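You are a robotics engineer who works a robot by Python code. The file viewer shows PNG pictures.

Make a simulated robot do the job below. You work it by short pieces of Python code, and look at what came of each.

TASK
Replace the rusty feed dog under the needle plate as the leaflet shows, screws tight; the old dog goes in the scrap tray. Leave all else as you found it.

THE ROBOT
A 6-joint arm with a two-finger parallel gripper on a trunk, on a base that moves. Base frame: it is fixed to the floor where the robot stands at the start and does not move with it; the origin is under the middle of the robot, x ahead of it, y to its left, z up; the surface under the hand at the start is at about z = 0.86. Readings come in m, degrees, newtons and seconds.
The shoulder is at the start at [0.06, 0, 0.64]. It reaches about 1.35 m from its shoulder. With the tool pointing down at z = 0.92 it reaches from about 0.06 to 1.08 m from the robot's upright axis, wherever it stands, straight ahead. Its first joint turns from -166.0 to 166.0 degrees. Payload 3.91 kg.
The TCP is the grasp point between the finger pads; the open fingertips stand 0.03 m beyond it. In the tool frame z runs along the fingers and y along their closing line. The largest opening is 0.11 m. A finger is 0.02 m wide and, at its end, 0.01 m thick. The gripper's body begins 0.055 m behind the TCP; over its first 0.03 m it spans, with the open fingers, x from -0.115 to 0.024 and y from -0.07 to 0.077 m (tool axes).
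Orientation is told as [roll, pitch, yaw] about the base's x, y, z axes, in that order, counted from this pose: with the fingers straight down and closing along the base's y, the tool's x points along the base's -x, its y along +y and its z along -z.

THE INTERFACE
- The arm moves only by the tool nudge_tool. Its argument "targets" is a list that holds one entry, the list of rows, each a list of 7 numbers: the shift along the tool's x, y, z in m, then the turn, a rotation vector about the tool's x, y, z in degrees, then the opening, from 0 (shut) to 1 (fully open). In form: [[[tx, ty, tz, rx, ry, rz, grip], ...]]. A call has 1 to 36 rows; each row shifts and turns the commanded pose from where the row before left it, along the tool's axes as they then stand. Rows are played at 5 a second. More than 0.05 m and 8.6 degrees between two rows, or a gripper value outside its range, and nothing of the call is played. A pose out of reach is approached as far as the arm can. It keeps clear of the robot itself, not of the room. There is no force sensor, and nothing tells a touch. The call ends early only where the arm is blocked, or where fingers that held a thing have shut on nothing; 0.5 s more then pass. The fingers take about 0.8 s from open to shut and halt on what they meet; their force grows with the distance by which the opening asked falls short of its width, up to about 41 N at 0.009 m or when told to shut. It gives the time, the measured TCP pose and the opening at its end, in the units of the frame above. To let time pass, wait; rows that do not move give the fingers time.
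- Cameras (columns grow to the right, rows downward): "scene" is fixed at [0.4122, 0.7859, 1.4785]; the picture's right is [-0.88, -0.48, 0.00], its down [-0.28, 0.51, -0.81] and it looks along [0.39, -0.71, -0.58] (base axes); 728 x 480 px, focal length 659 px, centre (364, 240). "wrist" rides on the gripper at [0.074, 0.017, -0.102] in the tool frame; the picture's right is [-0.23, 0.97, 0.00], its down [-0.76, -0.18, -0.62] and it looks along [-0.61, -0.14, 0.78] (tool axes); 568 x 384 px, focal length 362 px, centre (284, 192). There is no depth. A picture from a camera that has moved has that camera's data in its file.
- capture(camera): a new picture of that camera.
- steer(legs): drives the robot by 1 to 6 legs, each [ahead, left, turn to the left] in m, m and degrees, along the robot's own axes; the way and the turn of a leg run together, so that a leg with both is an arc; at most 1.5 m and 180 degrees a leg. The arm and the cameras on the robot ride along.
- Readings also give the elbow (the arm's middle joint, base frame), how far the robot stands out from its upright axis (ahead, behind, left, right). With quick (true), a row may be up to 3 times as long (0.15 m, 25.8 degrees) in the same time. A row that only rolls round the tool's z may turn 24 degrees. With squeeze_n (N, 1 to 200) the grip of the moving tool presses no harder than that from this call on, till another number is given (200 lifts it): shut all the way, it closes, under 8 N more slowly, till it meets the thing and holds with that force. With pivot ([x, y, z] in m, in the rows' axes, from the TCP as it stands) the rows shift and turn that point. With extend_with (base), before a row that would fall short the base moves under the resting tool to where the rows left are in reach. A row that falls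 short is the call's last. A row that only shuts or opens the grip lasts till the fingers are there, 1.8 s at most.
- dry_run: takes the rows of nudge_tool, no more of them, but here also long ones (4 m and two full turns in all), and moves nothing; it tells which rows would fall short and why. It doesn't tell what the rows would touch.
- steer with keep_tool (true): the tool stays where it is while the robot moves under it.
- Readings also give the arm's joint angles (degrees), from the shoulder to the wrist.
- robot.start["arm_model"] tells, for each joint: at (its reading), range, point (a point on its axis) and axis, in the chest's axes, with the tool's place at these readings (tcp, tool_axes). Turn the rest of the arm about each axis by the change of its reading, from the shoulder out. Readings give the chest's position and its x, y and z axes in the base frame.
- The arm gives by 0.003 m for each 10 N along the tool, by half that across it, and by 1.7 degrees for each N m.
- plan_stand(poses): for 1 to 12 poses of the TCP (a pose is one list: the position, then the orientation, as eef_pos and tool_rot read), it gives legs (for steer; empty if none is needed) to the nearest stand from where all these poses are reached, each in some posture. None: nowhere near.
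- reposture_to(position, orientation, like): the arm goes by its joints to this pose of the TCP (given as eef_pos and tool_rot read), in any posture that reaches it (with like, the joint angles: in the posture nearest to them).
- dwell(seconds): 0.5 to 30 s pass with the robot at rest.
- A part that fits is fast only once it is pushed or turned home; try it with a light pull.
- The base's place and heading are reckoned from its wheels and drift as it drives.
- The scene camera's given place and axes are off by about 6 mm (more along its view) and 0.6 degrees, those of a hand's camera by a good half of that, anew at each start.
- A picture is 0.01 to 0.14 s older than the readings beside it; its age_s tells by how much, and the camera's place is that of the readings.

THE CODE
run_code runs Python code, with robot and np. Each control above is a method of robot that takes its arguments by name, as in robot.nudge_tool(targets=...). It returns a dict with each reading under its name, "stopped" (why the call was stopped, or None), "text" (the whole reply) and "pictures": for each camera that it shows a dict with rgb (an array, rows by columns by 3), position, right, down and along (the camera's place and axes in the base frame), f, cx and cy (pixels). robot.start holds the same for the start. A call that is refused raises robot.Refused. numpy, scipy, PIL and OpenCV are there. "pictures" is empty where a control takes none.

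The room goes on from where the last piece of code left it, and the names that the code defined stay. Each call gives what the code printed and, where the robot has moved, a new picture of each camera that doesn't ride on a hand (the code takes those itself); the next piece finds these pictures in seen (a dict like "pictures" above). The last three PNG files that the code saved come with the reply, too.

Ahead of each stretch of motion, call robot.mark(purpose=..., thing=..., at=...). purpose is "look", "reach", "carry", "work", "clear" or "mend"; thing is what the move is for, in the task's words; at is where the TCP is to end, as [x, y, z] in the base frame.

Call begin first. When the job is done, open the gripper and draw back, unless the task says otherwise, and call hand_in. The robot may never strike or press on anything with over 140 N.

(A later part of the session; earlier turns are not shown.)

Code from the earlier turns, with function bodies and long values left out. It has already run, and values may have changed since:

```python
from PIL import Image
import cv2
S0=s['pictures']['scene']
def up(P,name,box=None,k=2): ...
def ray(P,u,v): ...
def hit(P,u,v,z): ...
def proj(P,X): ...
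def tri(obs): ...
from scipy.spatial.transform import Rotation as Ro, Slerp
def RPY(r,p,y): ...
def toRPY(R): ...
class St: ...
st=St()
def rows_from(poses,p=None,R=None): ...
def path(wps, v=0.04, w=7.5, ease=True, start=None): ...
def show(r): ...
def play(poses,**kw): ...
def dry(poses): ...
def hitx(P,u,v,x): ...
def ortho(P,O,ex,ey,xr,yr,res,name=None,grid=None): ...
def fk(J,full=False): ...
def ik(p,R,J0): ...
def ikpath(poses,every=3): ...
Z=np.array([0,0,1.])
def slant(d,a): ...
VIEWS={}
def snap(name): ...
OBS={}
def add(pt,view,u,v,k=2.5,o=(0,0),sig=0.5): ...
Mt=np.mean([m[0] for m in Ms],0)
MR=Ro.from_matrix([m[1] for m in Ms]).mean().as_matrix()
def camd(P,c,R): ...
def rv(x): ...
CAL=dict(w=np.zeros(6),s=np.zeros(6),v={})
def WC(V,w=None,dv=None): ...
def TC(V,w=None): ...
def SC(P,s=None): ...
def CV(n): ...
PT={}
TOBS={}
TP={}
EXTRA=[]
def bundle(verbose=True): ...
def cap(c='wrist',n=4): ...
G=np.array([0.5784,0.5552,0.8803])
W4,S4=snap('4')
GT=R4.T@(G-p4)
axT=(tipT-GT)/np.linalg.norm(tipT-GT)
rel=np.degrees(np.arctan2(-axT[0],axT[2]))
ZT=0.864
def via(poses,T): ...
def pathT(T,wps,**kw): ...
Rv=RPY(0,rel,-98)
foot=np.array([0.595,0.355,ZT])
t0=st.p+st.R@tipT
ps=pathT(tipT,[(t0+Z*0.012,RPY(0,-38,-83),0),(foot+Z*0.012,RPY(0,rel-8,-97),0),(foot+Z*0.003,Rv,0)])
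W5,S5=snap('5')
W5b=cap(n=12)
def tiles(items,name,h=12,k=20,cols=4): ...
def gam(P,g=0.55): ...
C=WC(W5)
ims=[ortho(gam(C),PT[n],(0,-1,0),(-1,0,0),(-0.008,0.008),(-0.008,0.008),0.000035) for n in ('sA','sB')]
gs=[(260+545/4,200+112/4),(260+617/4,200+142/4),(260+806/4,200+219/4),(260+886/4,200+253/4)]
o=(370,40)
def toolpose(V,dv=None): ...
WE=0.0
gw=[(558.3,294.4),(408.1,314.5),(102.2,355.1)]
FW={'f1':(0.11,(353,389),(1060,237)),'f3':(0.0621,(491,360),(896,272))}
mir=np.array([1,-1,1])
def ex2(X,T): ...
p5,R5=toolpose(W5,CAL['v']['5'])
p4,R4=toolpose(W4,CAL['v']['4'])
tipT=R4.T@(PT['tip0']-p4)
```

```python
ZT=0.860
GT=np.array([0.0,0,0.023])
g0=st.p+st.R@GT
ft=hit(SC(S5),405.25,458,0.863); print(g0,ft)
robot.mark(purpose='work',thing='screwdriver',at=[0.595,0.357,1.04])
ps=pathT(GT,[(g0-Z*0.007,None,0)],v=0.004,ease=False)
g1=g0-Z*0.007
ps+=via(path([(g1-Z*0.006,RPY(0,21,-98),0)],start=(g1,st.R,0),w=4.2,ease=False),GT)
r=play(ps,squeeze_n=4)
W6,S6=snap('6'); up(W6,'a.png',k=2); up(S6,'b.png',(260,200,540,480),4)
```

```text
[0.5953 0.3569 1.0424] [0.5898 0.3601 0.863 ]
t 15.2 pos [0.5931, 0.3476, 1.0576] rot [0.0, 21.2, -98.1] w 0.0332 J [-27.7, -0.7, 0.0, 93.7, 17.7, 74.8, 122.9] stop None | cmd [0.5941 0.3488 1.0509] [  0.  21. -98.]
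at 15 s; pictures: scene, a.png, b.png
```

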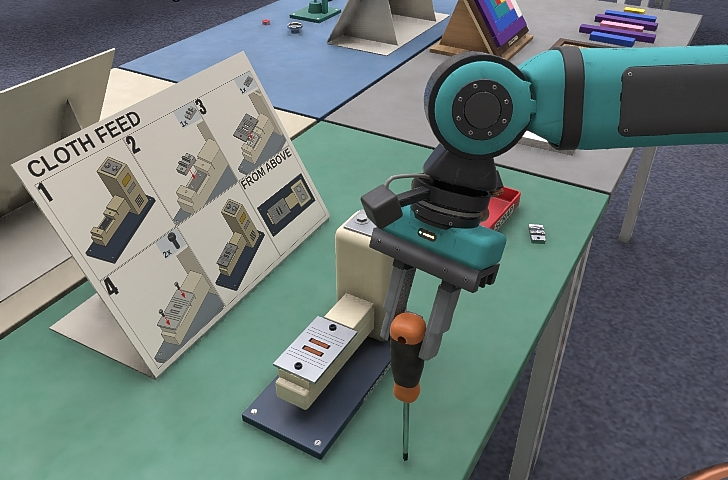

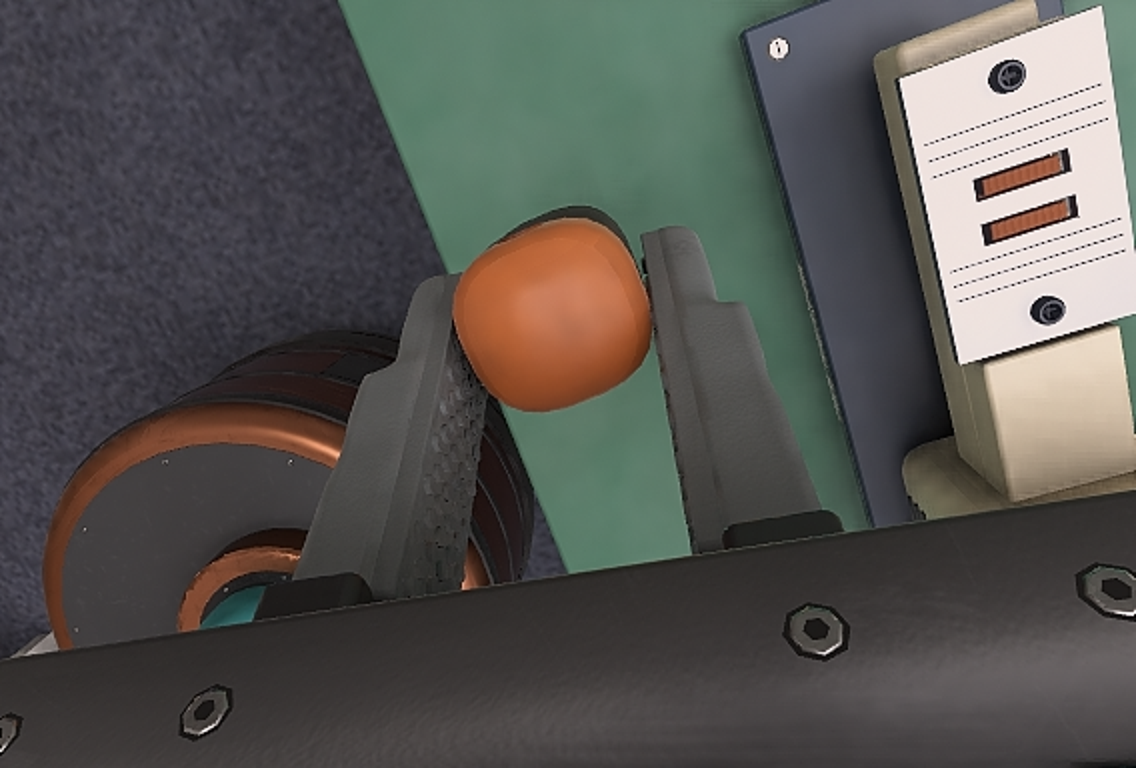

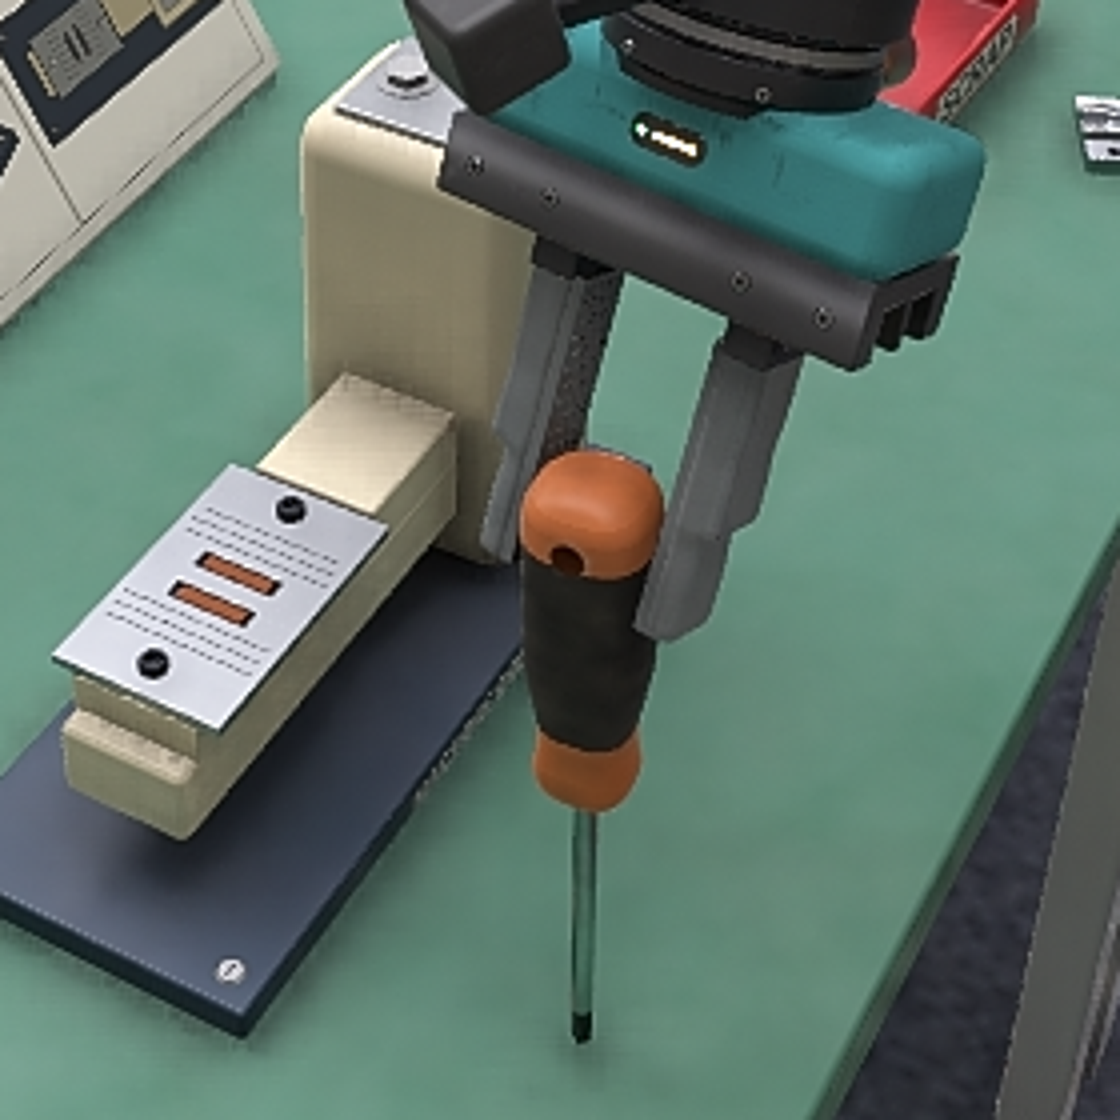

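```python
def orange(P,box):
    im=P['rgb'].astype(float); m=(im[...,0]>1.35*im[...,1])&(im[...,0]>1.6*im[...,2])&(im[...,0]>70)
    M=np.zeros(m.shape,np.uint8); M[box[1]:box[3],box[0]:box[2]]=m[box[1]:box[3],box[0]:box[2]]
    cs,_=cv2.findContours(M,cv2.RETR_EXTERNAL,cv2.CHAIN_APPROX_NONE); c=cv2.convexHull(max(cs,key=cv2.contourArea)); mm=cv2.moments(c)
    return mm['m10']/mm['m00']+0.5,mm['m01']/mm['m00']+0.5,mm['m00']
for V,tp in ((W5,hit(SC(S5),405.25,458,0.865)),(W6,hit(SC(S6),260+582/4,200+1043/4,0.860))):
    a=orange(V,(215,80,345,230)); b=orange(V['S'],(380,300,435,352)); X,e=tri([(WC(V),*a[:2]),(SC(V['S']),*b[:2])]); p,R=toolpose(V)
    c=R.T@(X-p); t=R.T@(tp-p); d=(t-c)/np.linalg.norm(t-c)
    print(p,V['p'],V['cp']); print(X,e,tp,'cap',c,'tip',t,'L',np.linalg.norm(t-c),'at z=.03',c+d*(0.03-c[2])/d[2])
```

```text
[0.594  0.342  1.0602] [0.5935 0.3414 1.0629] [0.5932 0.3419 1.0597]
[0.5968 0.3601 1.0565] [array([-0.8,  0.7]), array([-0.4, -0. ])] [0.5892 0.3615 0.865 ] cap [0.0114 0.0002 0.0148] tip [-0.1143 -0.0074  0.1594] L 0.19169855613508183 at z=.03 [-0.0018 -0.0006  0.03  ]
[0.5926 0.3473 1.0571] [0.5931 0.3476 1.0576] [0.5941 0.3488 1.0509]
[0.5954 0.3589 1.0517] [array([ 1.2, -1.8]), array([ 0.7, -0.2])] [0.5888 0.3611 0.86  ] cap [0.0091 0.0011 0.0094] tip [-0.0595 -0.0055  0.1884] L 0.19184070566691597 at z=.03 [0.0012 0.0004 0.03  ]
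at 15 s; pictures: none, as the robot has not moved
```

```python
GT=np.array([0.0045,0,0.021])
Rn=RPY(0,0,-98)
g0=st.p+st.R@GT
g1=np.array([0.5888+0.0015,0.3611+0.001,0])+Rn@GT; g1[2]=g0[2]-0.001
print(g0,g1)
r=play(pathT(GT,[(g1,Rn,0)],w=4.3,ease=False),squeeze_n=3)
W7,S7=snap('7'); up(W7,'a.png',k=2); up(S7,'b.png',(260,200,540,480),4)
V=W7; a=orange(V,(215,100,345,240)); b=orange(V['S'],(380,300,435,356)); X,e=tri([(WC(V),*a[:2]),(SC(V['S']),*b[:2])]); p,R=toolpose(V); print(p,R.T@(X-p),e)
```

```text
[0.5958 0.3604 1.0329] [0.5909 0.3666 1.0319]
t 16.8 pos [0.5906, 0.3609, 1.0583] rot [0.0, 0.1, -98.0] w 0.0334 J [-34.4, 4.2, 0.0, 86.8, -0.1, 88.8, 132.3] stop None | cmd [0.5903 0.3621 1.0529] [  0.   0. -98.]
[0.5878 0.3605 1.0575] [0.0079 0.0011 0.0018] [array([ 0.1, -4.7]), array([ 1.1, -1.3])]
at 17 s; pictures: scene, a.png, b.png
```

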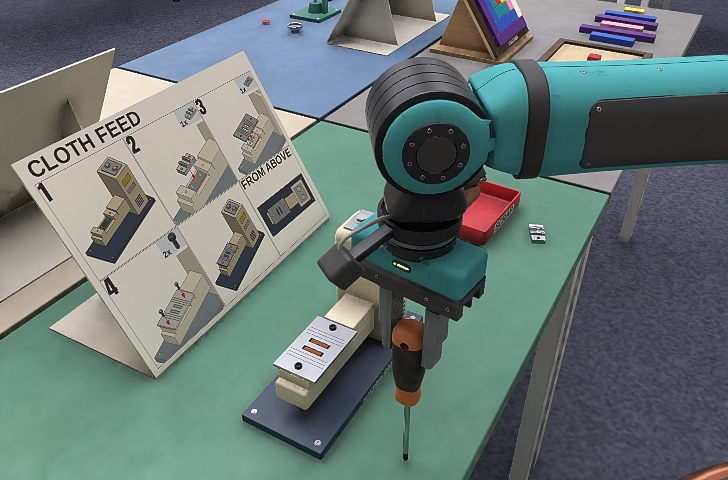

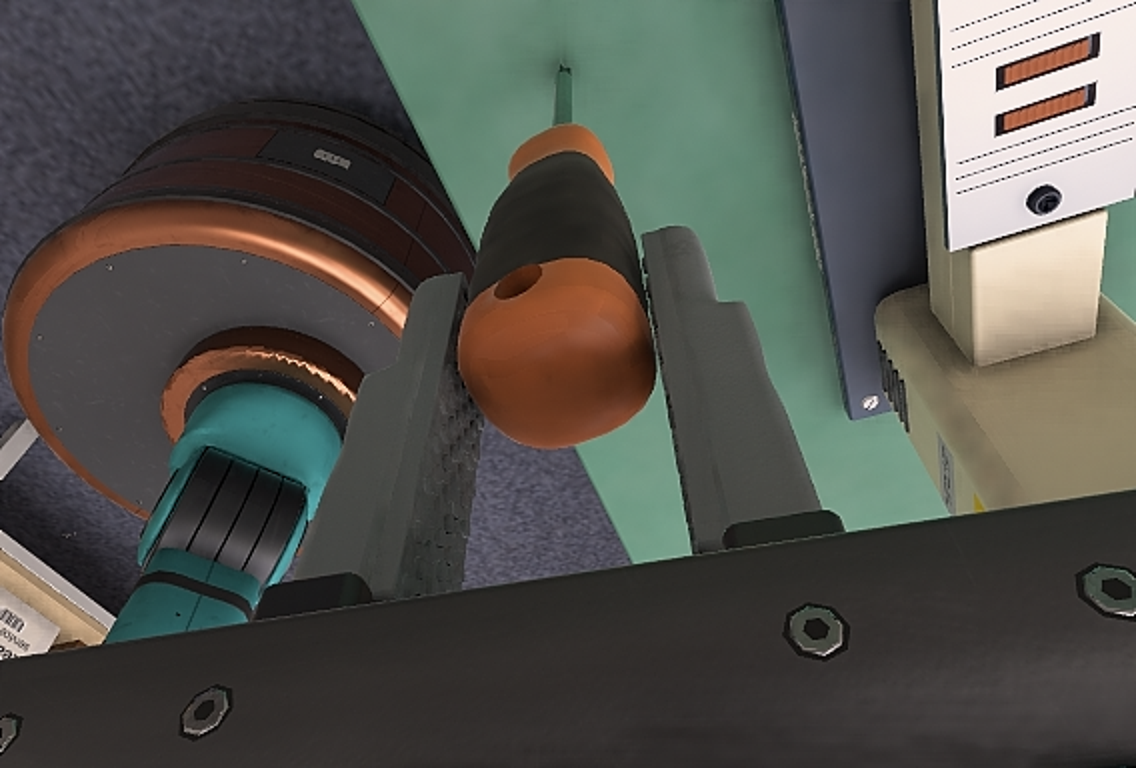

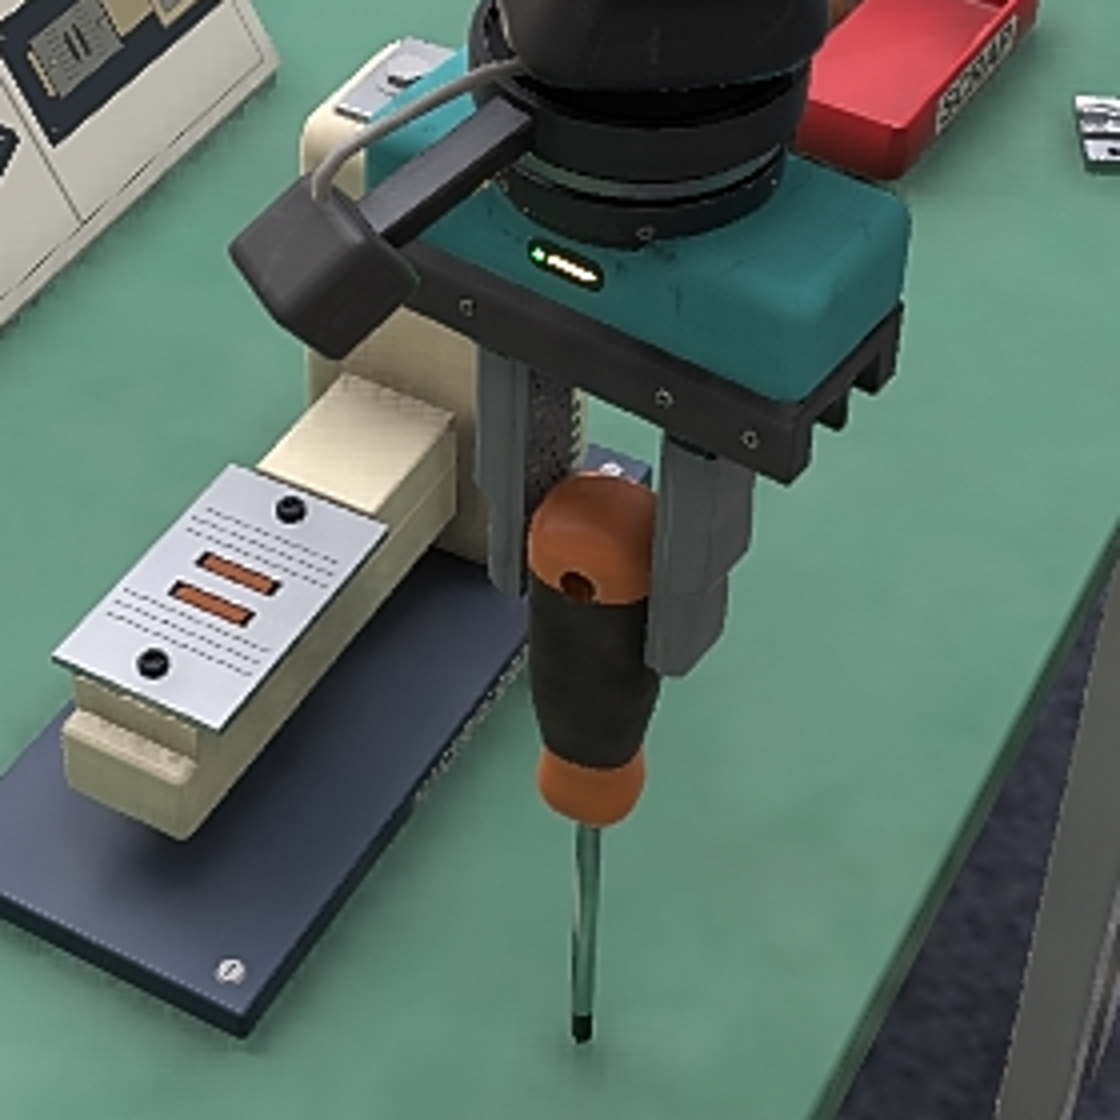

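```python
r=play(path([(st.p+[0.0005,0.0003,-0.021],None,0)],v=0.007,ease=False),squeeze_n=3)
r=play([(st.p,st.R,0)]*2,squeeze_n=200)
W8,S8=snap('8'); up(W8,'a.png',k=2); up(S8,'b.png',(260,200,540,480),4)
up(W8,'c.png',(262,14,302,64),20)
```

```text
t 18.1 pos [0.5897, 0.3613, 1.0374] rot [0.1, 0.0, -98.0] w 0.0336 J [-34.4, 4.1, 0.0, 89.0, -0.2, 86.6, 132.5] stop None | cmd [0.5908 0.3624 1.0319] [  0.   0. -98.]
t 18.6 pos [0.5899, 0.3617, 1.0373] rot [0.2, -0.1, -98.0] w 0.033 J [-34.5, 4.2, 0.0, 88.9, -0.2, 86.7, 132.5] stop None | cmd [0.5908 0.3624 1.0319] [  0.   0. -98.]
at 19 s; pictures: scene, a.png, b.png, c.png
```

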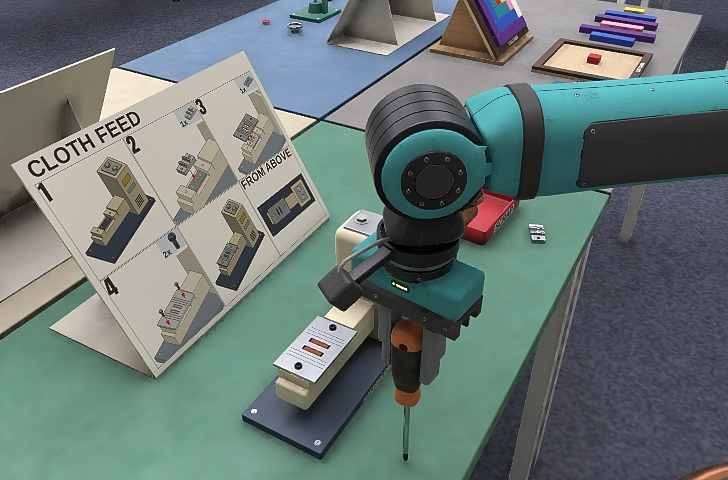

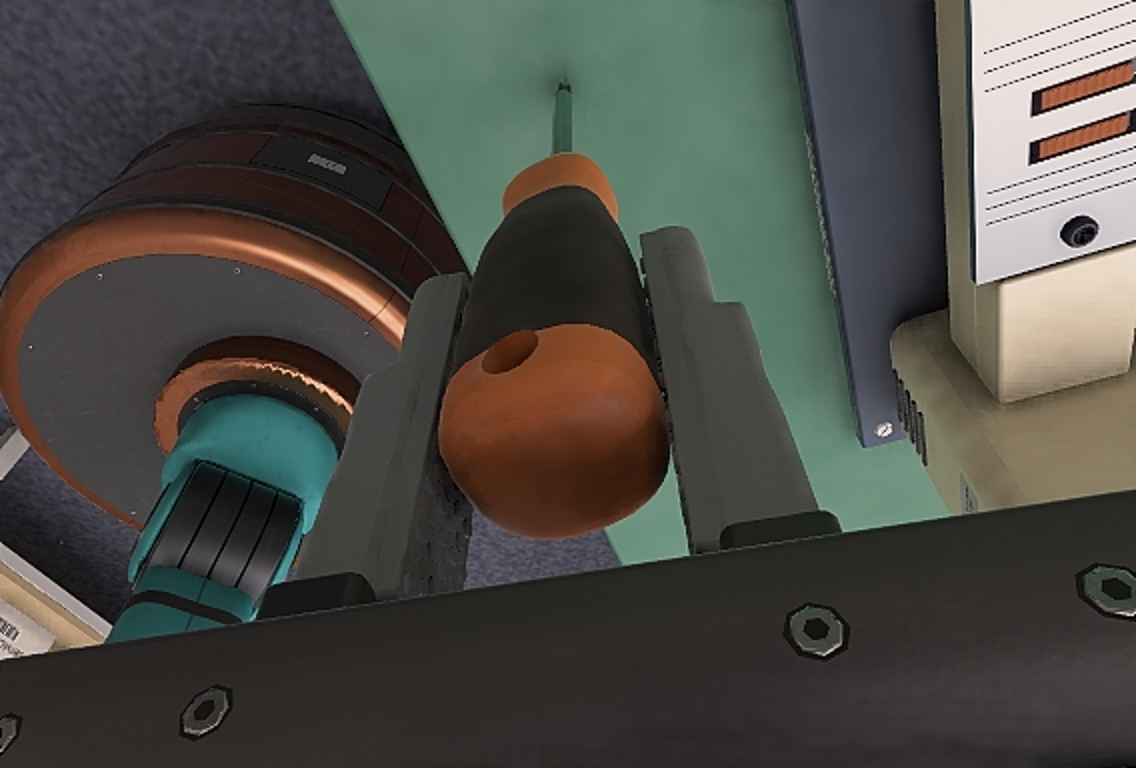

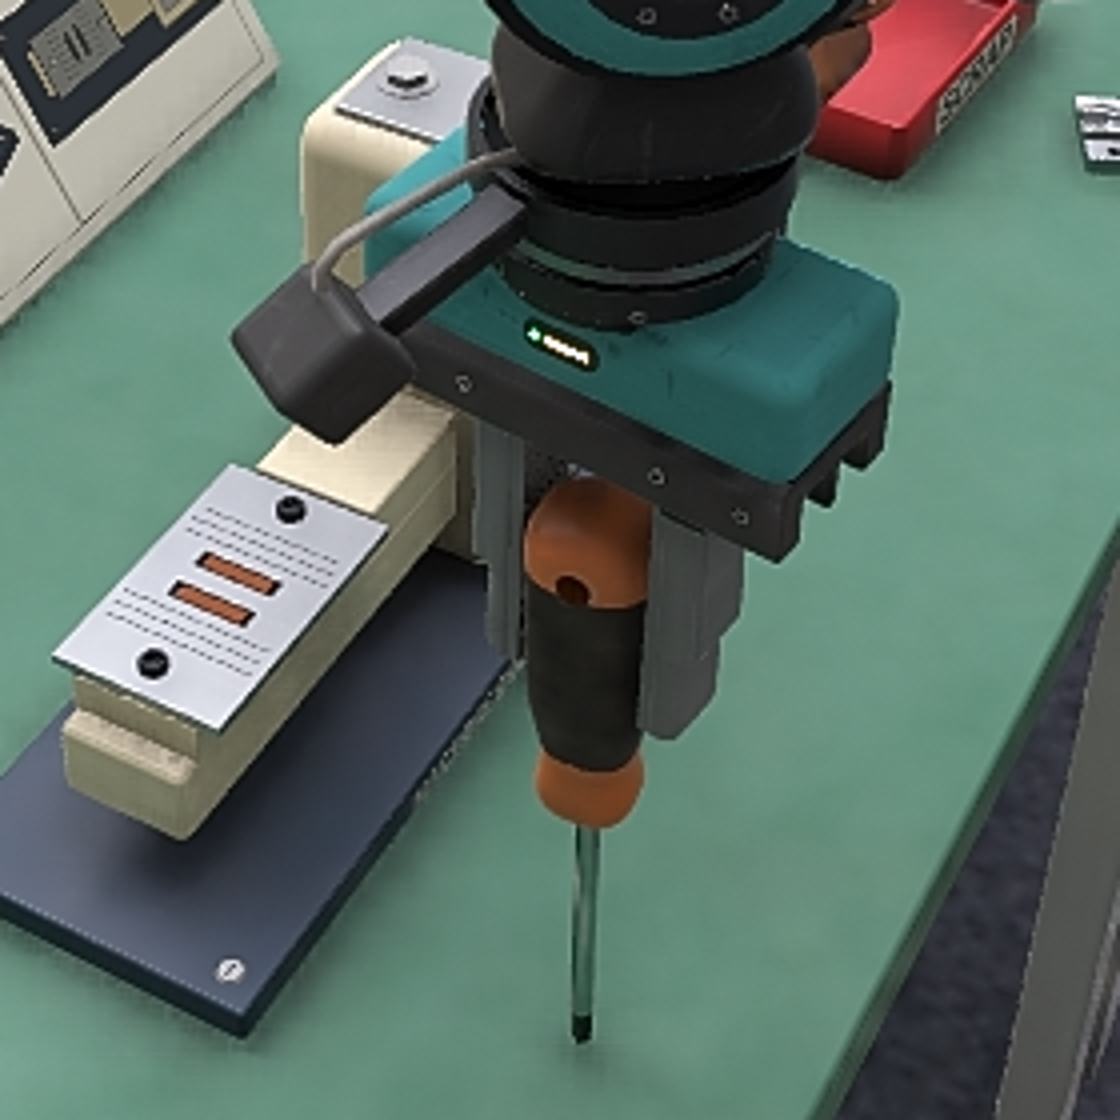

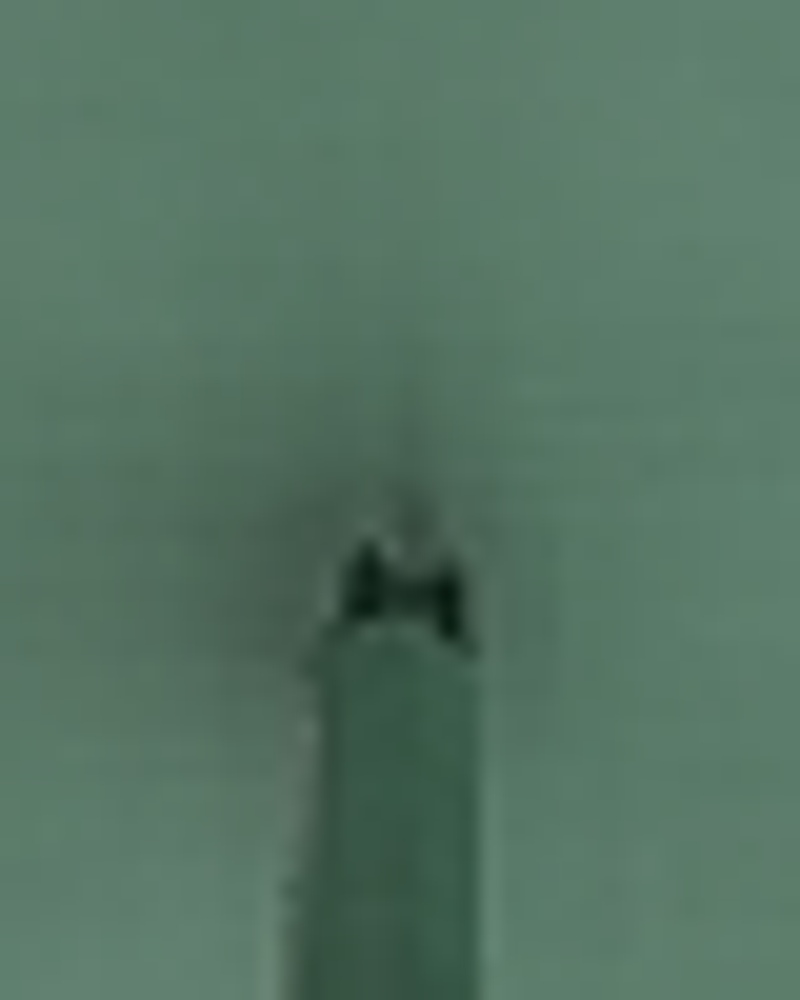

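```python
def blob(P,u,v,h=14,dark=True,k=4):
    x0,y0=int(round(u))-h,int(round(v))-h
    g=P['rgb'][y0:y0+2*h,x0:x0+2*h].astype(np.float32).mean(2); g=cv2.resize(g,None,fx=k,fy=k,interpolation=cv2.INTER_LINEAR)
    if not dark: g=255-g
    t=(np.percentile(g,3)+np.percentile(g,75))/2; m=(g<t).astype(np.uint8)
    cs,_=cv2.findContours(m,cv2.RETR_EXTERNAL,cv2.CHAIN_APPROX_NONE); best=None
    for c in cs:
        c=cv2.convexHull(c); mm=cv2.moments(c)
        if mm['m00']<10*k*k: continue
        q=np.array([x0+(mm['m10']/mm['m00']+0.5)/k,y0+(mm['m01']/mm['m00']+0.5)/k]); dd=np.linalg.norm(q-(u,v))
        if best is None or dd<best[0]: best=(dd,q,mm['m00']/k/k)
    return best[1],best[2]
for n,v in [('sA','5'),('sB','5'),('sA','6'),('sB','6'),('sB','7'),('sB','8'),('sA','1'),('sB','1'),('sA','S'),('sB','S')]:
    C=SC(S8) if v=='S' else WC(VIEWS[v]); q0=proj(C,PT[n]); q,a=blob(C,*q0,h=13 if v not in 'S1' else 8); print(n,v,q,q-q0,a); add(n,v,*q,k=1,sig=0.3)
add('bs1','6',778,48,2); add('bs3','7',870,402,2); add('bs3','8',883,430,2)
add('c1','6',899,79,2); add('c2','6',1102,5,2); add('c4','6',960,366,2); add('c4','7',950,252,2); add('c4','8',977,286,2)
for v,L in {'6':[(476,163),(549,195),(741,281),(822,317)],'7':[None,(466,306),(664,398),(750,438)],'8':[None,(463,383),(656,476),(740,517)]}.items():
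    for i,g in enumerate(L):
        if g: TOBS['g%d'%i][v]=(260+g[0]/4,200+g[1]/4,0.4)
WE=0.3
bundle(False); print(PT['sA'],PT['sB'],PT['c1'],PT['h1'],PT['ra0'])
for n,V in VIEWS.items():
    p,R=toolpose(V,CAL['v'][n]); pc=V['position']-R@Mt; print(n,'eef',((V['p']-p)*1000).round(1),'cam',((pc-p)*1000).round(1),'cmd',((V.get('cp',p)-p)*1000).round(1))
p,R=toolpose(W8,CAL['v']['8']); ft=hit(SC(S8),260+582/4,200+1043/4,ZT); print(R.T@(ft-p), hit(TC(W8),282.25,42.3,0.177),proj(TC(W8),[0,0,0.177]))
TIP=np.array([0,0,0.177])
t0=st.p+st.R@TIP
tA=np.r_[PT['sA'][:2],0.947]+[0.001,0.0005,0]
ps=pathT(TIP,[(t0+Z*0.02,None,0),((0.62,0.362,0.94),RPY(0,0,-110),0),((0.68,0.362,0.962),RPY(0,0,-125),0),(tA+Z*0.008,RPY(0,0,-135),0),(tA,None,0)])
robot.mark(purpose='reach',thing='outer plate screw',at=ps[-1][0].round(4).tolist())
r=play(ps)
def look(name,X,h=22,k=14):
    W,S=snap(name); p,R=toolpose(W); t=p+R@TIP
    a=proj(TC(W),TIP); b=proj(SC(S),t)
    tiles([(gam(W,0.7),*a),(gam(S,0.7),*b)],'a.png',h=h,k=k); print('tip',t,'tipW',a,'tipS',b,'XW',proj(WC(W),X),'XS',proj(SC(S),X)); return W,S
W9,S9=look('9',PT['sA']); up(W9,'b.png',k=2)
```

```text
sA 5 [498.6681 102.6318] [ 1.6518 -0.5762] 193.59375
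sB 5 [538.8427 212.7676] [ 1.6998 -0.7789] 208.625
sA 6 [503.5965  38.3364] [-1.4583  1.6923] 247.21875
sB 6 [523.8569 155.1492] [-1.4507  0.949 ] 192.96875
sB 7 [521.8705  99.9761] [-2.0966  3.7038] 187.59375
sB 8 [539.6185 115.802 ] [-2.1369  4.625 ] 223.0625
sA 1 [253.0088 261.0181] [-0.5372  0.6383] 61.375
sB 1 [181.2705 271.8496] [-0.5576  0.6435] 59.875
sA S [298.3988 366.091 ] [-0.0536  0.2831] 44.15625
sB S [332.7764 327.5941] [0.0056 0.2731] 38.3125
  res sl1 S [-1.4 -0.6]
cost 53.349720882248675 w [0.0004 0.0011 0.0065] [-0.332  -0.0872  0.098 ] s [-0.0004 -0.0051 -0.0008] [-0.3899  0.0708  0.2998]
[0.7243 0.3606 0.9396] [0.7232 0.2884 0.9397] [0.6967 0.3707 0.9378] [0.6687 0.6229 0.8669] [0.6483 0.4711 0.8599]
0 eef [-0.1 -0.4  0.3] cam [ 0.1  0.5 -0.1] cmd [0. 0. 0.]
1 eef [-0.5  0.6  0.9] cam [ 0.  -0.2  0.3] cmd [0. 0. 0.]
2 eef [-0.1 -0.8 -0.2] cam [-0.   0.3  0.3] cmd [ 1.9  0.5 -1.5]
3 eef [ 1.4 -0.5 -0.4] cam [ 0.1  0.2 -0.4] cmd [ 1.5  0.9 -1.2]
4 eef [1.7 0.8 0.1] cam [-0.9 -0.3 -0.4] cmd [ 0.2  0.7 -1.3]
5 eef [1.1 0.2 1.8] cam [ 1.5  0.8 -0.8] cmd [ 0.7  0.7 -1.4]
6 eef [ 0.3  0.6 -0.1] cam [-0.1  0.3 -0.6] cmd [ 1.3  1.7 -6.9]
7 eef [ 1.4 -0.4  0.8] cam [-1.6 -0.8  0.1] cmd [ 1.1  0.8 -4.6]
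8 eef [ 0.4 -0.4  0.7] cam [-0.8 -1.   0.1] cmd [ 1.3  0.3 -4.7]
[-0.0018 -0.0011  0.1766] [-0.0018  0.0004  0.177 ] [281.0837  39.9749]
t 20.5 pos [0.7234, 0.361, 1.126] rot [0.2, 0.1, -135.1] w 0.0332 J [-28.6, 17.2, 0.0, 62.5, -0.3, 100.0, 163.7] stop None | cmd [0.7253 0.3611 1.124 ] [   0.    0. -135.]
tip [0.7239 0.3597 0.949 ] tipW [281.0837  39.9749] tipS [298.785  359.5662] XW [280.3521  35.0602] XS [298.4509 365.9024]
at 21 s; pictures: scene, a.png, b.png
```

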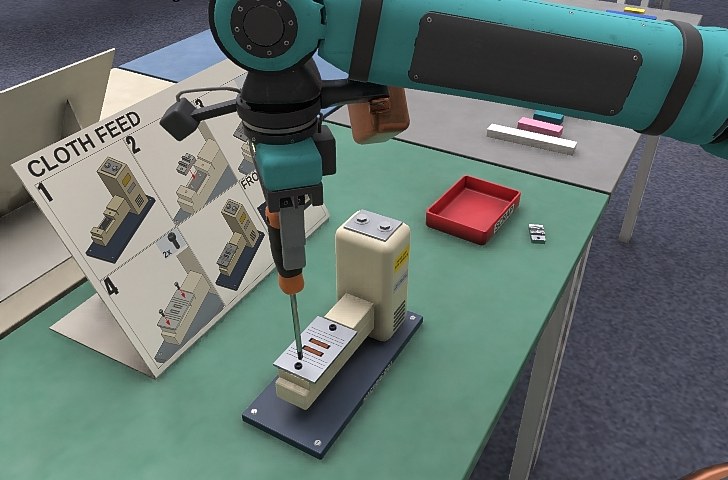

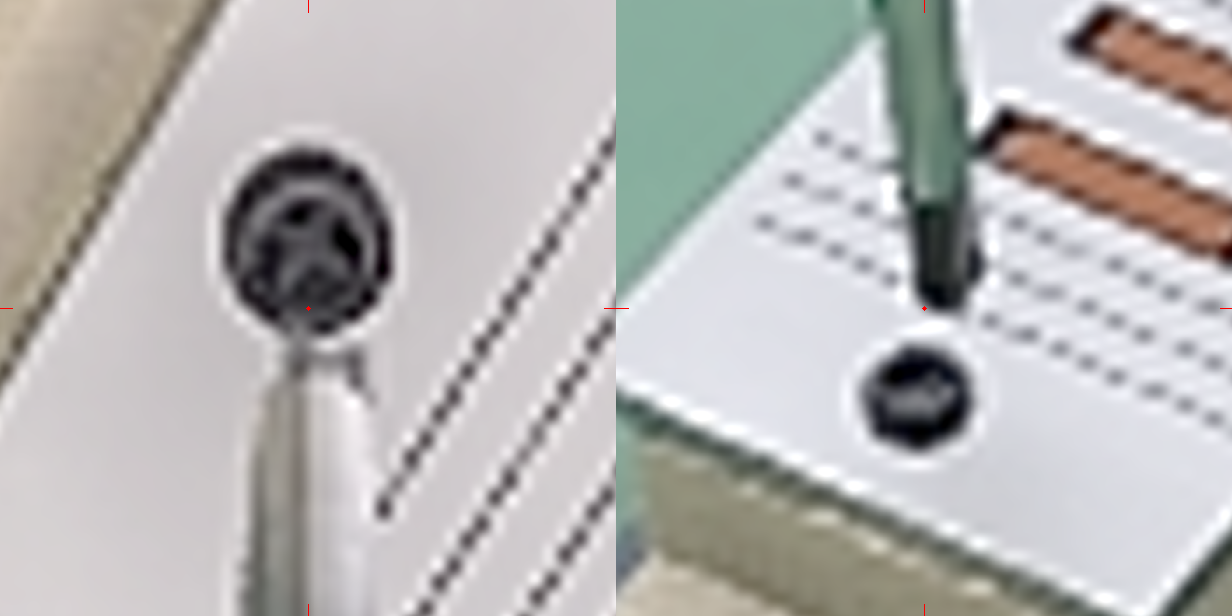

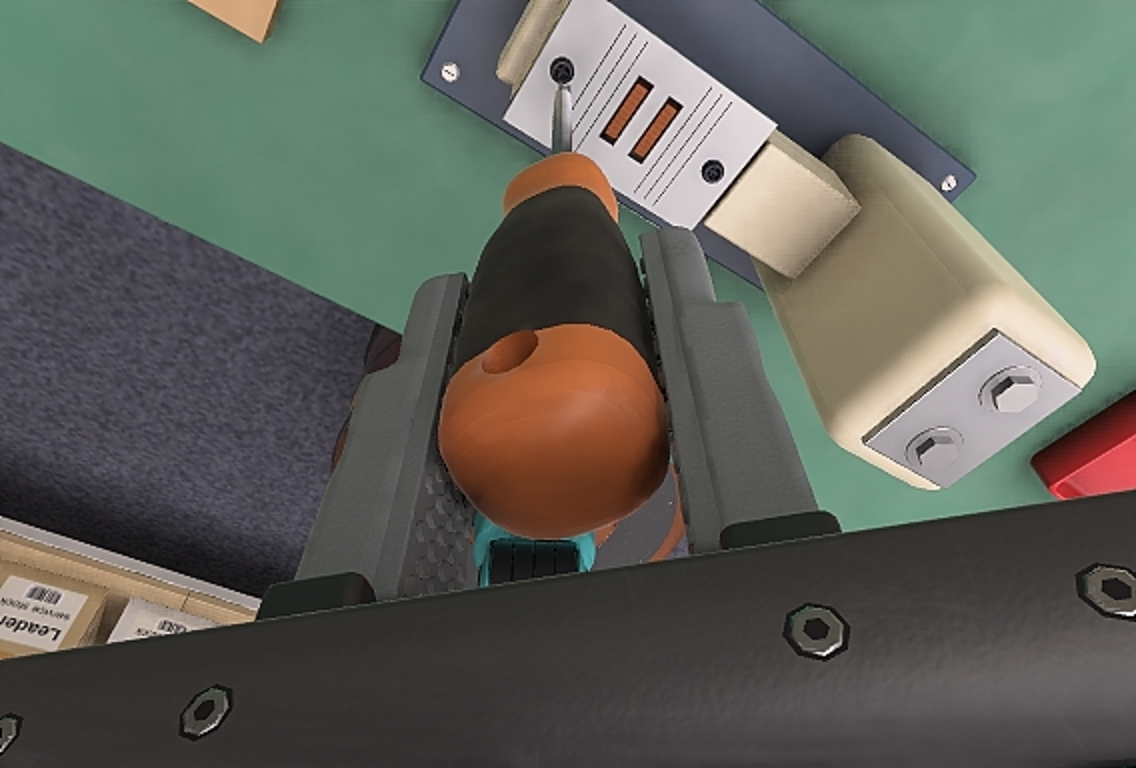

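```python
TIP=np.array([-0.0018,0.0,0.1768])
def tipnow(): return st.p+st.R@TIP
robot.mark(purpose='work',thing='outer plate screw',at=[0.7255,0.362,1.115])
t=tipnow()+[0.0018,0.0017,0]
r=play(pathT(TIP,[(t-Z*0.003,None,0),(np.r_[t[:2],0.936],None,0)],v=0.004,ease=False))
print(tipnow())
W10,S10=look('10',PT['sA'])
```

```text
t 21.7 pos [0.7245, 0.3619, 1.1167] rot [0.3, 0.3, -135.1] w 0.0332 J [-28.6, 17.2, 0.0, 63.5, -0.1, 98.8, 163.7] stop None | cmd [0.7271 0.3628 1.1128] [   0.    0. -135.]
[0.7258 0.3615 0.936 ]
tip [0.7241 0.3609 0.9399] tipW [281.6653  42.5845] tipS [298.4385 366.0252] XW [282.277  42.454] XS [298.4509 365.9024]
at 22 s; pictures: scene, a.png
```

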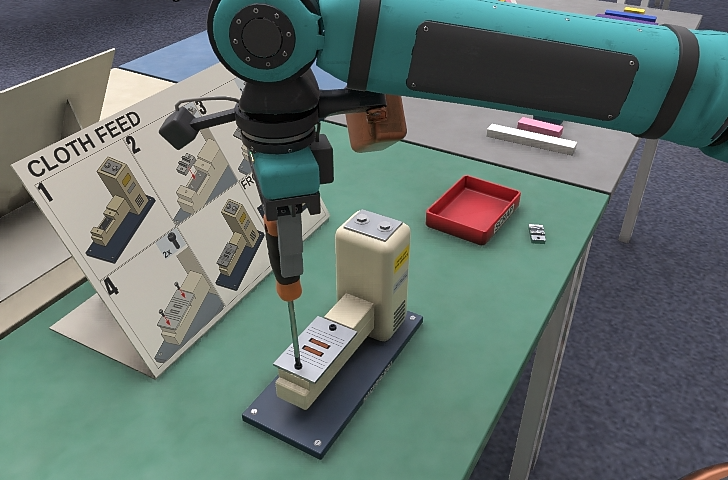

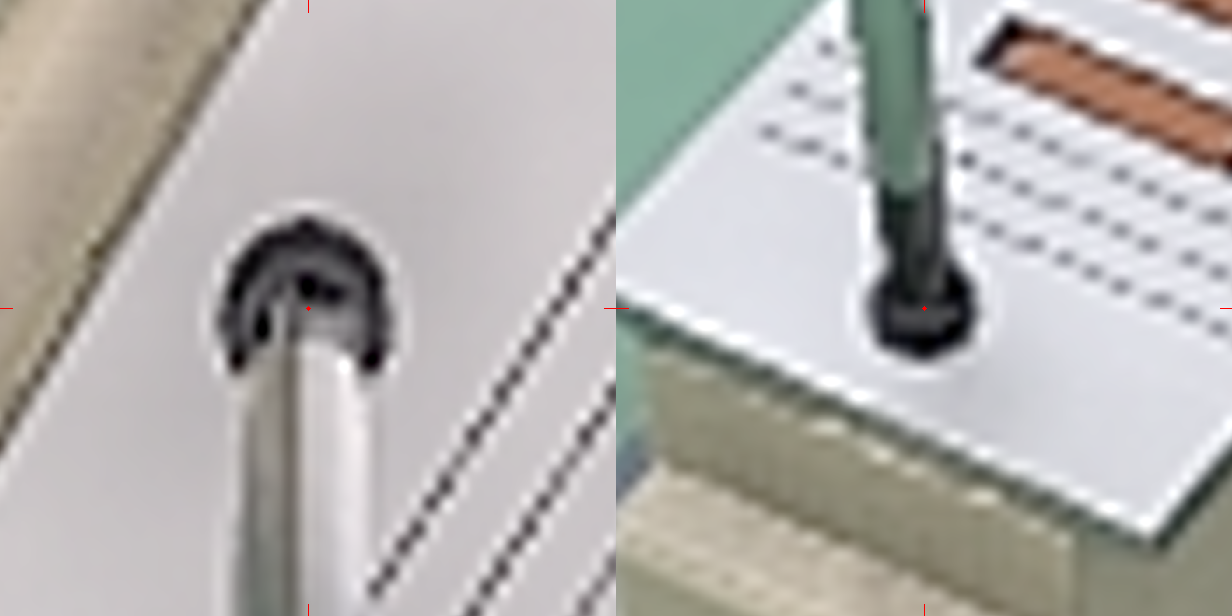

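```python
def turn(deg,dz=0.0,step=22.5):
    # deg>0: anticlockwise from above, about the tip; dz: rise
    n=int(np.ceil(abs(deg)/step)); a=-deg/n
    rows=[[0,0,-dz/n,0,0,a,0] for _ in range(n)]
    kw=dict(quick=True) if dz else {}
    r=robot.nudge_tool(targets=[rows],pivot=[float(x) for x in TIP],**kw); st.last=r
    if r['stopped']: print(r['text']); st.p=np.array(r['eef_pos']); st.R=RPY(*r['tool_rot'])
    else:
        t=tipnow()-st.R[:,2]*dz; st.R=st.R@rv([0,0,np.radians(-deg)]); st.p=t-st.R@TIP
    show(r); return r
r=turn(180)
W11,S11=look('11',PT['sA']); up(W11,'b.png',k=2)
```

```text
t 23.8 pos [0.7233, 0.3598, 1.1169] rot [0.2, 0.4, 45.2] w 0.0332 J [-28.5, 17.1, 0.0, 63.8, 0.1, 99.3, -16.6] stop None | cmd [0.7246 0.3602 1.1128] [ 0.  0. 45.]
tip [0.7231 0.3612 0.94  ] tipW [281.6653  42.5845] tipS [299.0851 366.4075] XW [280.0371  43.5186] XS [298.4509 365.9024]
at 24 s; pictures: scene, a.png, b.png
```

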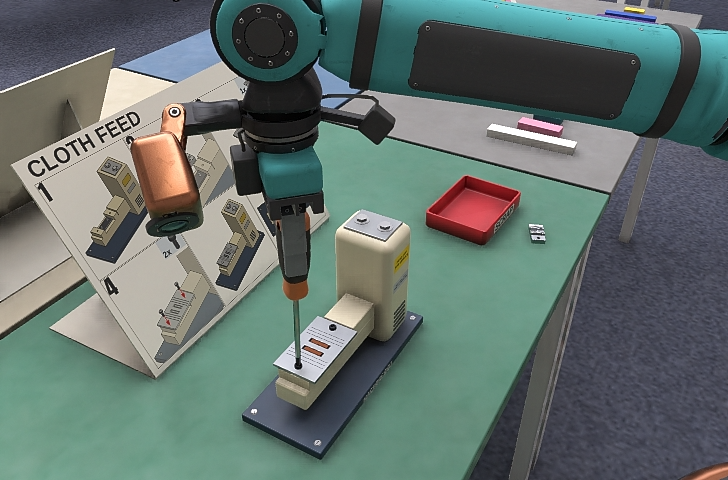

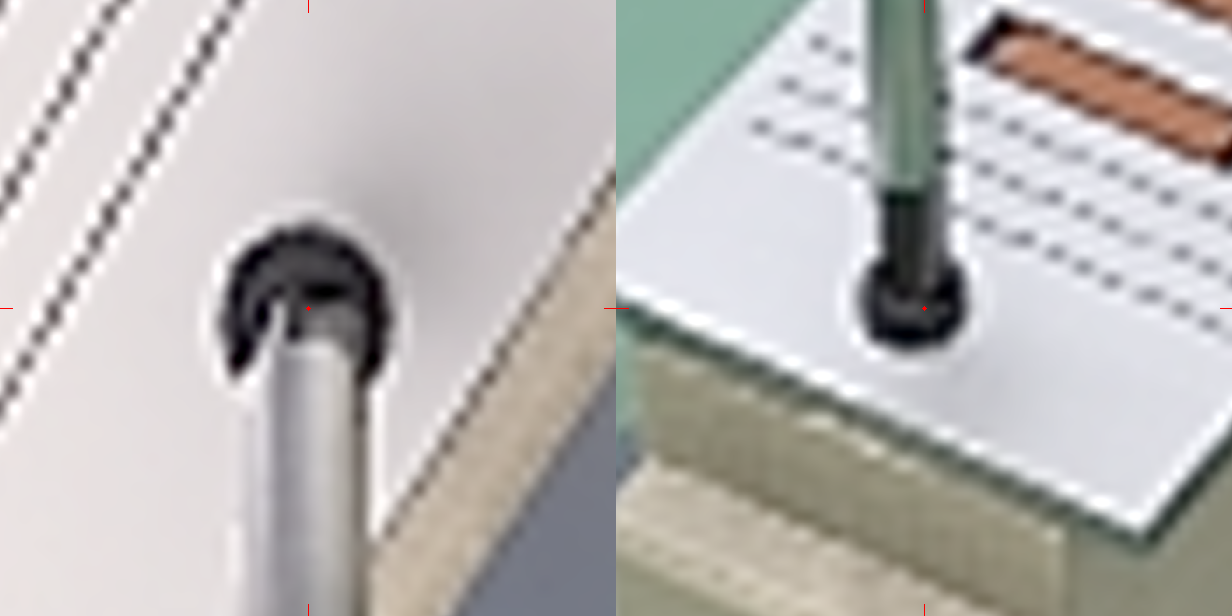

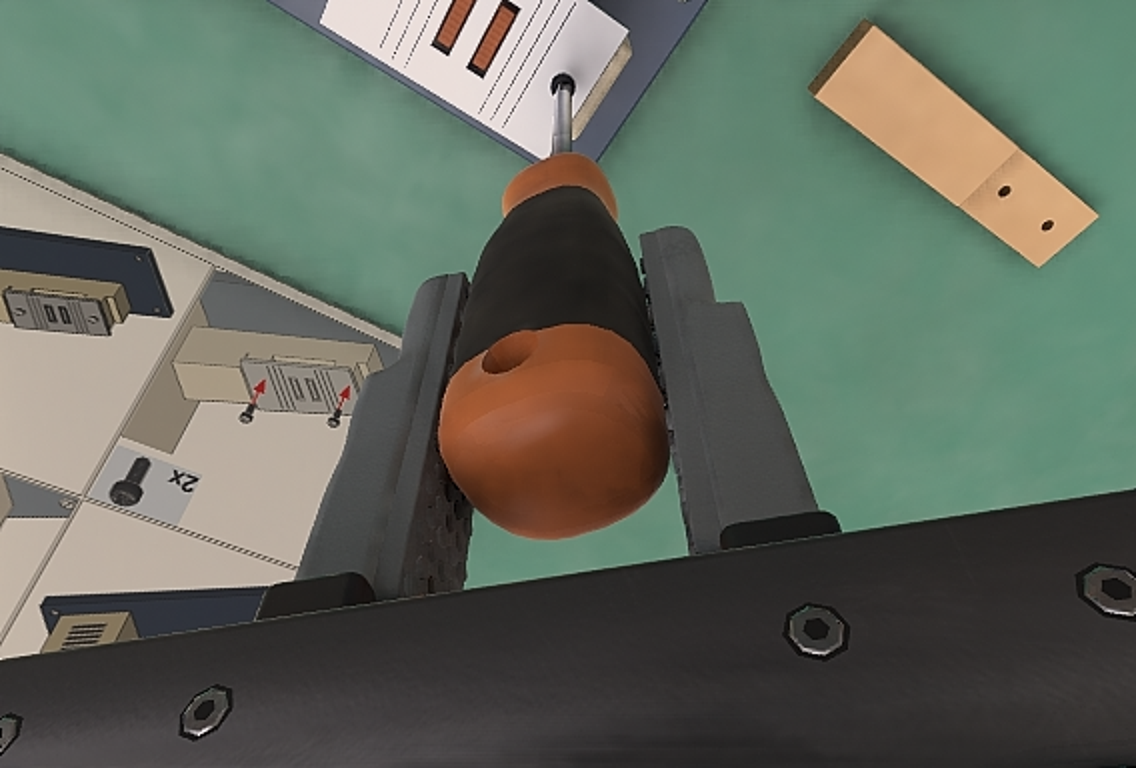

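```python
r=turn(150)
W12,S12=snap('12')
r=play([(st.p+Z*0.006,st.R,0),(st.p+Z*0.012,st.R,0)])
W13,S13=look('13',PT['sA'])
def strip(Ss,X,name='b.png',h=10,k=16,cols=4): tiles([(gam(S,0.7),*proj(SC(S0),X)) for S in Ss],name,h=h,k=k,cols=cols)
strip([S9,S11,S12,S13],PT['sA'])
print(blob(S9,298.4,366,h=6),blob(S13,298.4,366,h=6))
```

```text
t 25.9 pos [0.7264, 0.3619, 1.1181] rot [0.4, -0.1, -165.2] w 0.0332 J [-28.6, 17.4, 0.0, 63.2, -0.4, 99.3, -166.2] stop None | cmd [0.7276 0.362  1.1128] [   0.    0. -165.]
t 26.8 pos [0.7273, 0.3636, 1.1272] rot [0.4, 0.0, -164.9] w 0.0332 J [-28.7, 17.7, 0.0, 61.8, -0.3, 100.3, -166.5] stop None | cmd [0.7276 0.362  1.1248] [   0.    0. -165.]
tip [0.7254 0.3614 0.9501] tipW [281.6653  42.5845] tipS [296.6757 359.348 ] XW [282.7372  39.9566] XS [298.4509 365.9024]
(array([298.3901, 366.0826]), 43.5) (array([298.3629, 365.6771]), 44.59375)
at 27 s; pictures: scene, a.png, b.png
```

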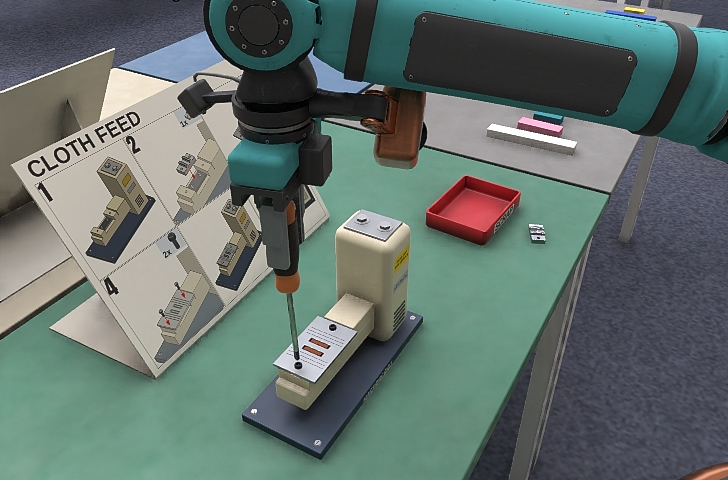

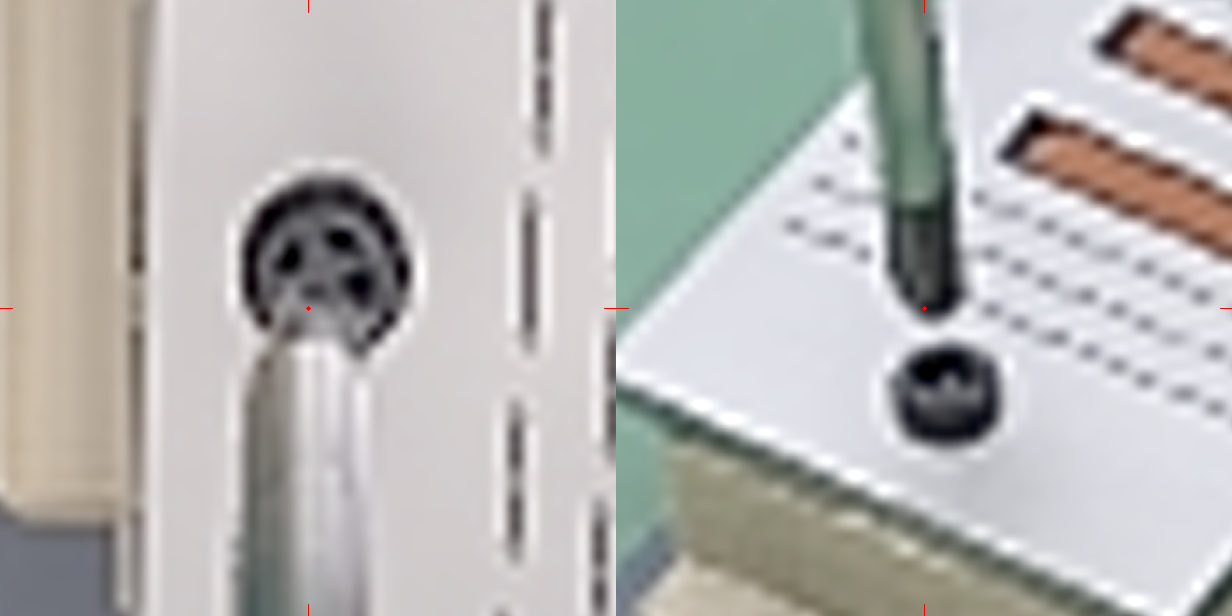

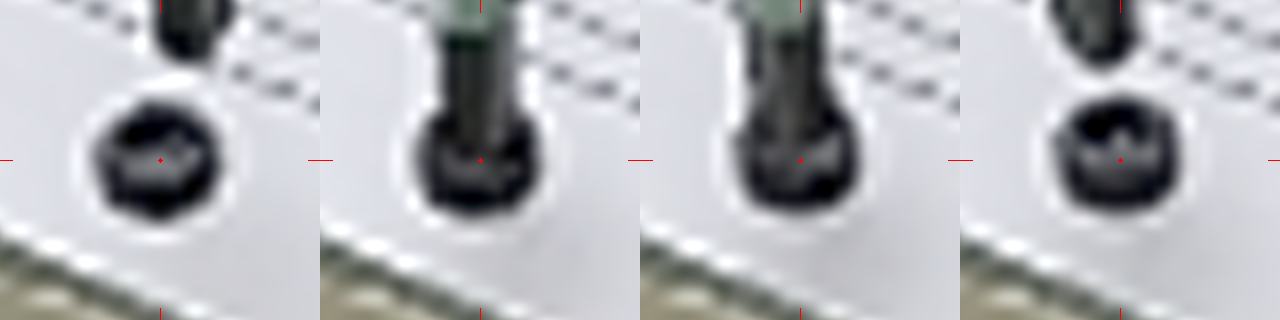

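```python
def prows(items):
    # items: ('t',deg) turn about the tip, ('m',dxyz) base-frame shift
    rows=[]; t=tipnow(); R=st.R
    for k,a in items:
        if k=='t':
            n=int(np.ceil(abs(a)/22.6)); rows+=[[0,0,0,0,0,-a/n,0] for _ in range(n)]; R=R@rv([0,0,np.radians(-a)])
        elif k=='s':
            n=int(np.ceil(abs(a)/11.3)); rows+=[[0,0,0,0,0,-a/n,0] for _ in range(n)]; R=R@rv([0,0,np.radians(-a)])
        else:
            a=np.array(a,float); rows.append([*map(float,R.T@a),0,0,0,0]); t=t+a
    r=robot.nudge_tool(targets=[rows],pivot=[float(x) for x in TIP]); st.last=r
    if r['stopped']: print(r['text']); st.p=np.array(r['eef_pos']); st.R=RPY(*r['tool_rot'])
    else: st.R=R; st.p=t-R@TIP
    show(r); return r
def stroke(zc,deg=270,lift=0.012,xy=(0,0)):
    dz=zc-tipnow()[2]
    return prows([('t',-deg),('m',(xy[0],xy[1],dz*0.55)),('m',(0,0,dz*0.45)),('t',deg),('m',Z*lift*0.5),('m',Z*lift*0.5)])
r=stroke(0.9368)
W14,S14=look('14',PT['sA']); print(blob(S14,298.4,365.5,h=6))
```

```text
t 32.9 pos [0.7263, 0.363, 1.1277] rot [0.4, 0.0, -164.9] w 0.0332 J [-28.7, 17.7, 0.0, 61.7, -0.4, 100.4, -166.5] stop None | cmd [0.7276 0.362  1.1256] [   0.    0. -165.]
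tip [0.7241 0.3617 0.9503] tipW [281.6653  42.5845] tipS [297.5671 359.7543] XW [283.0627  38.0139] XS [298.4509 365.9024]
(array([298.3599, 365.3435]), 45.25)
at 33 s; pictures: scene, a.png
```

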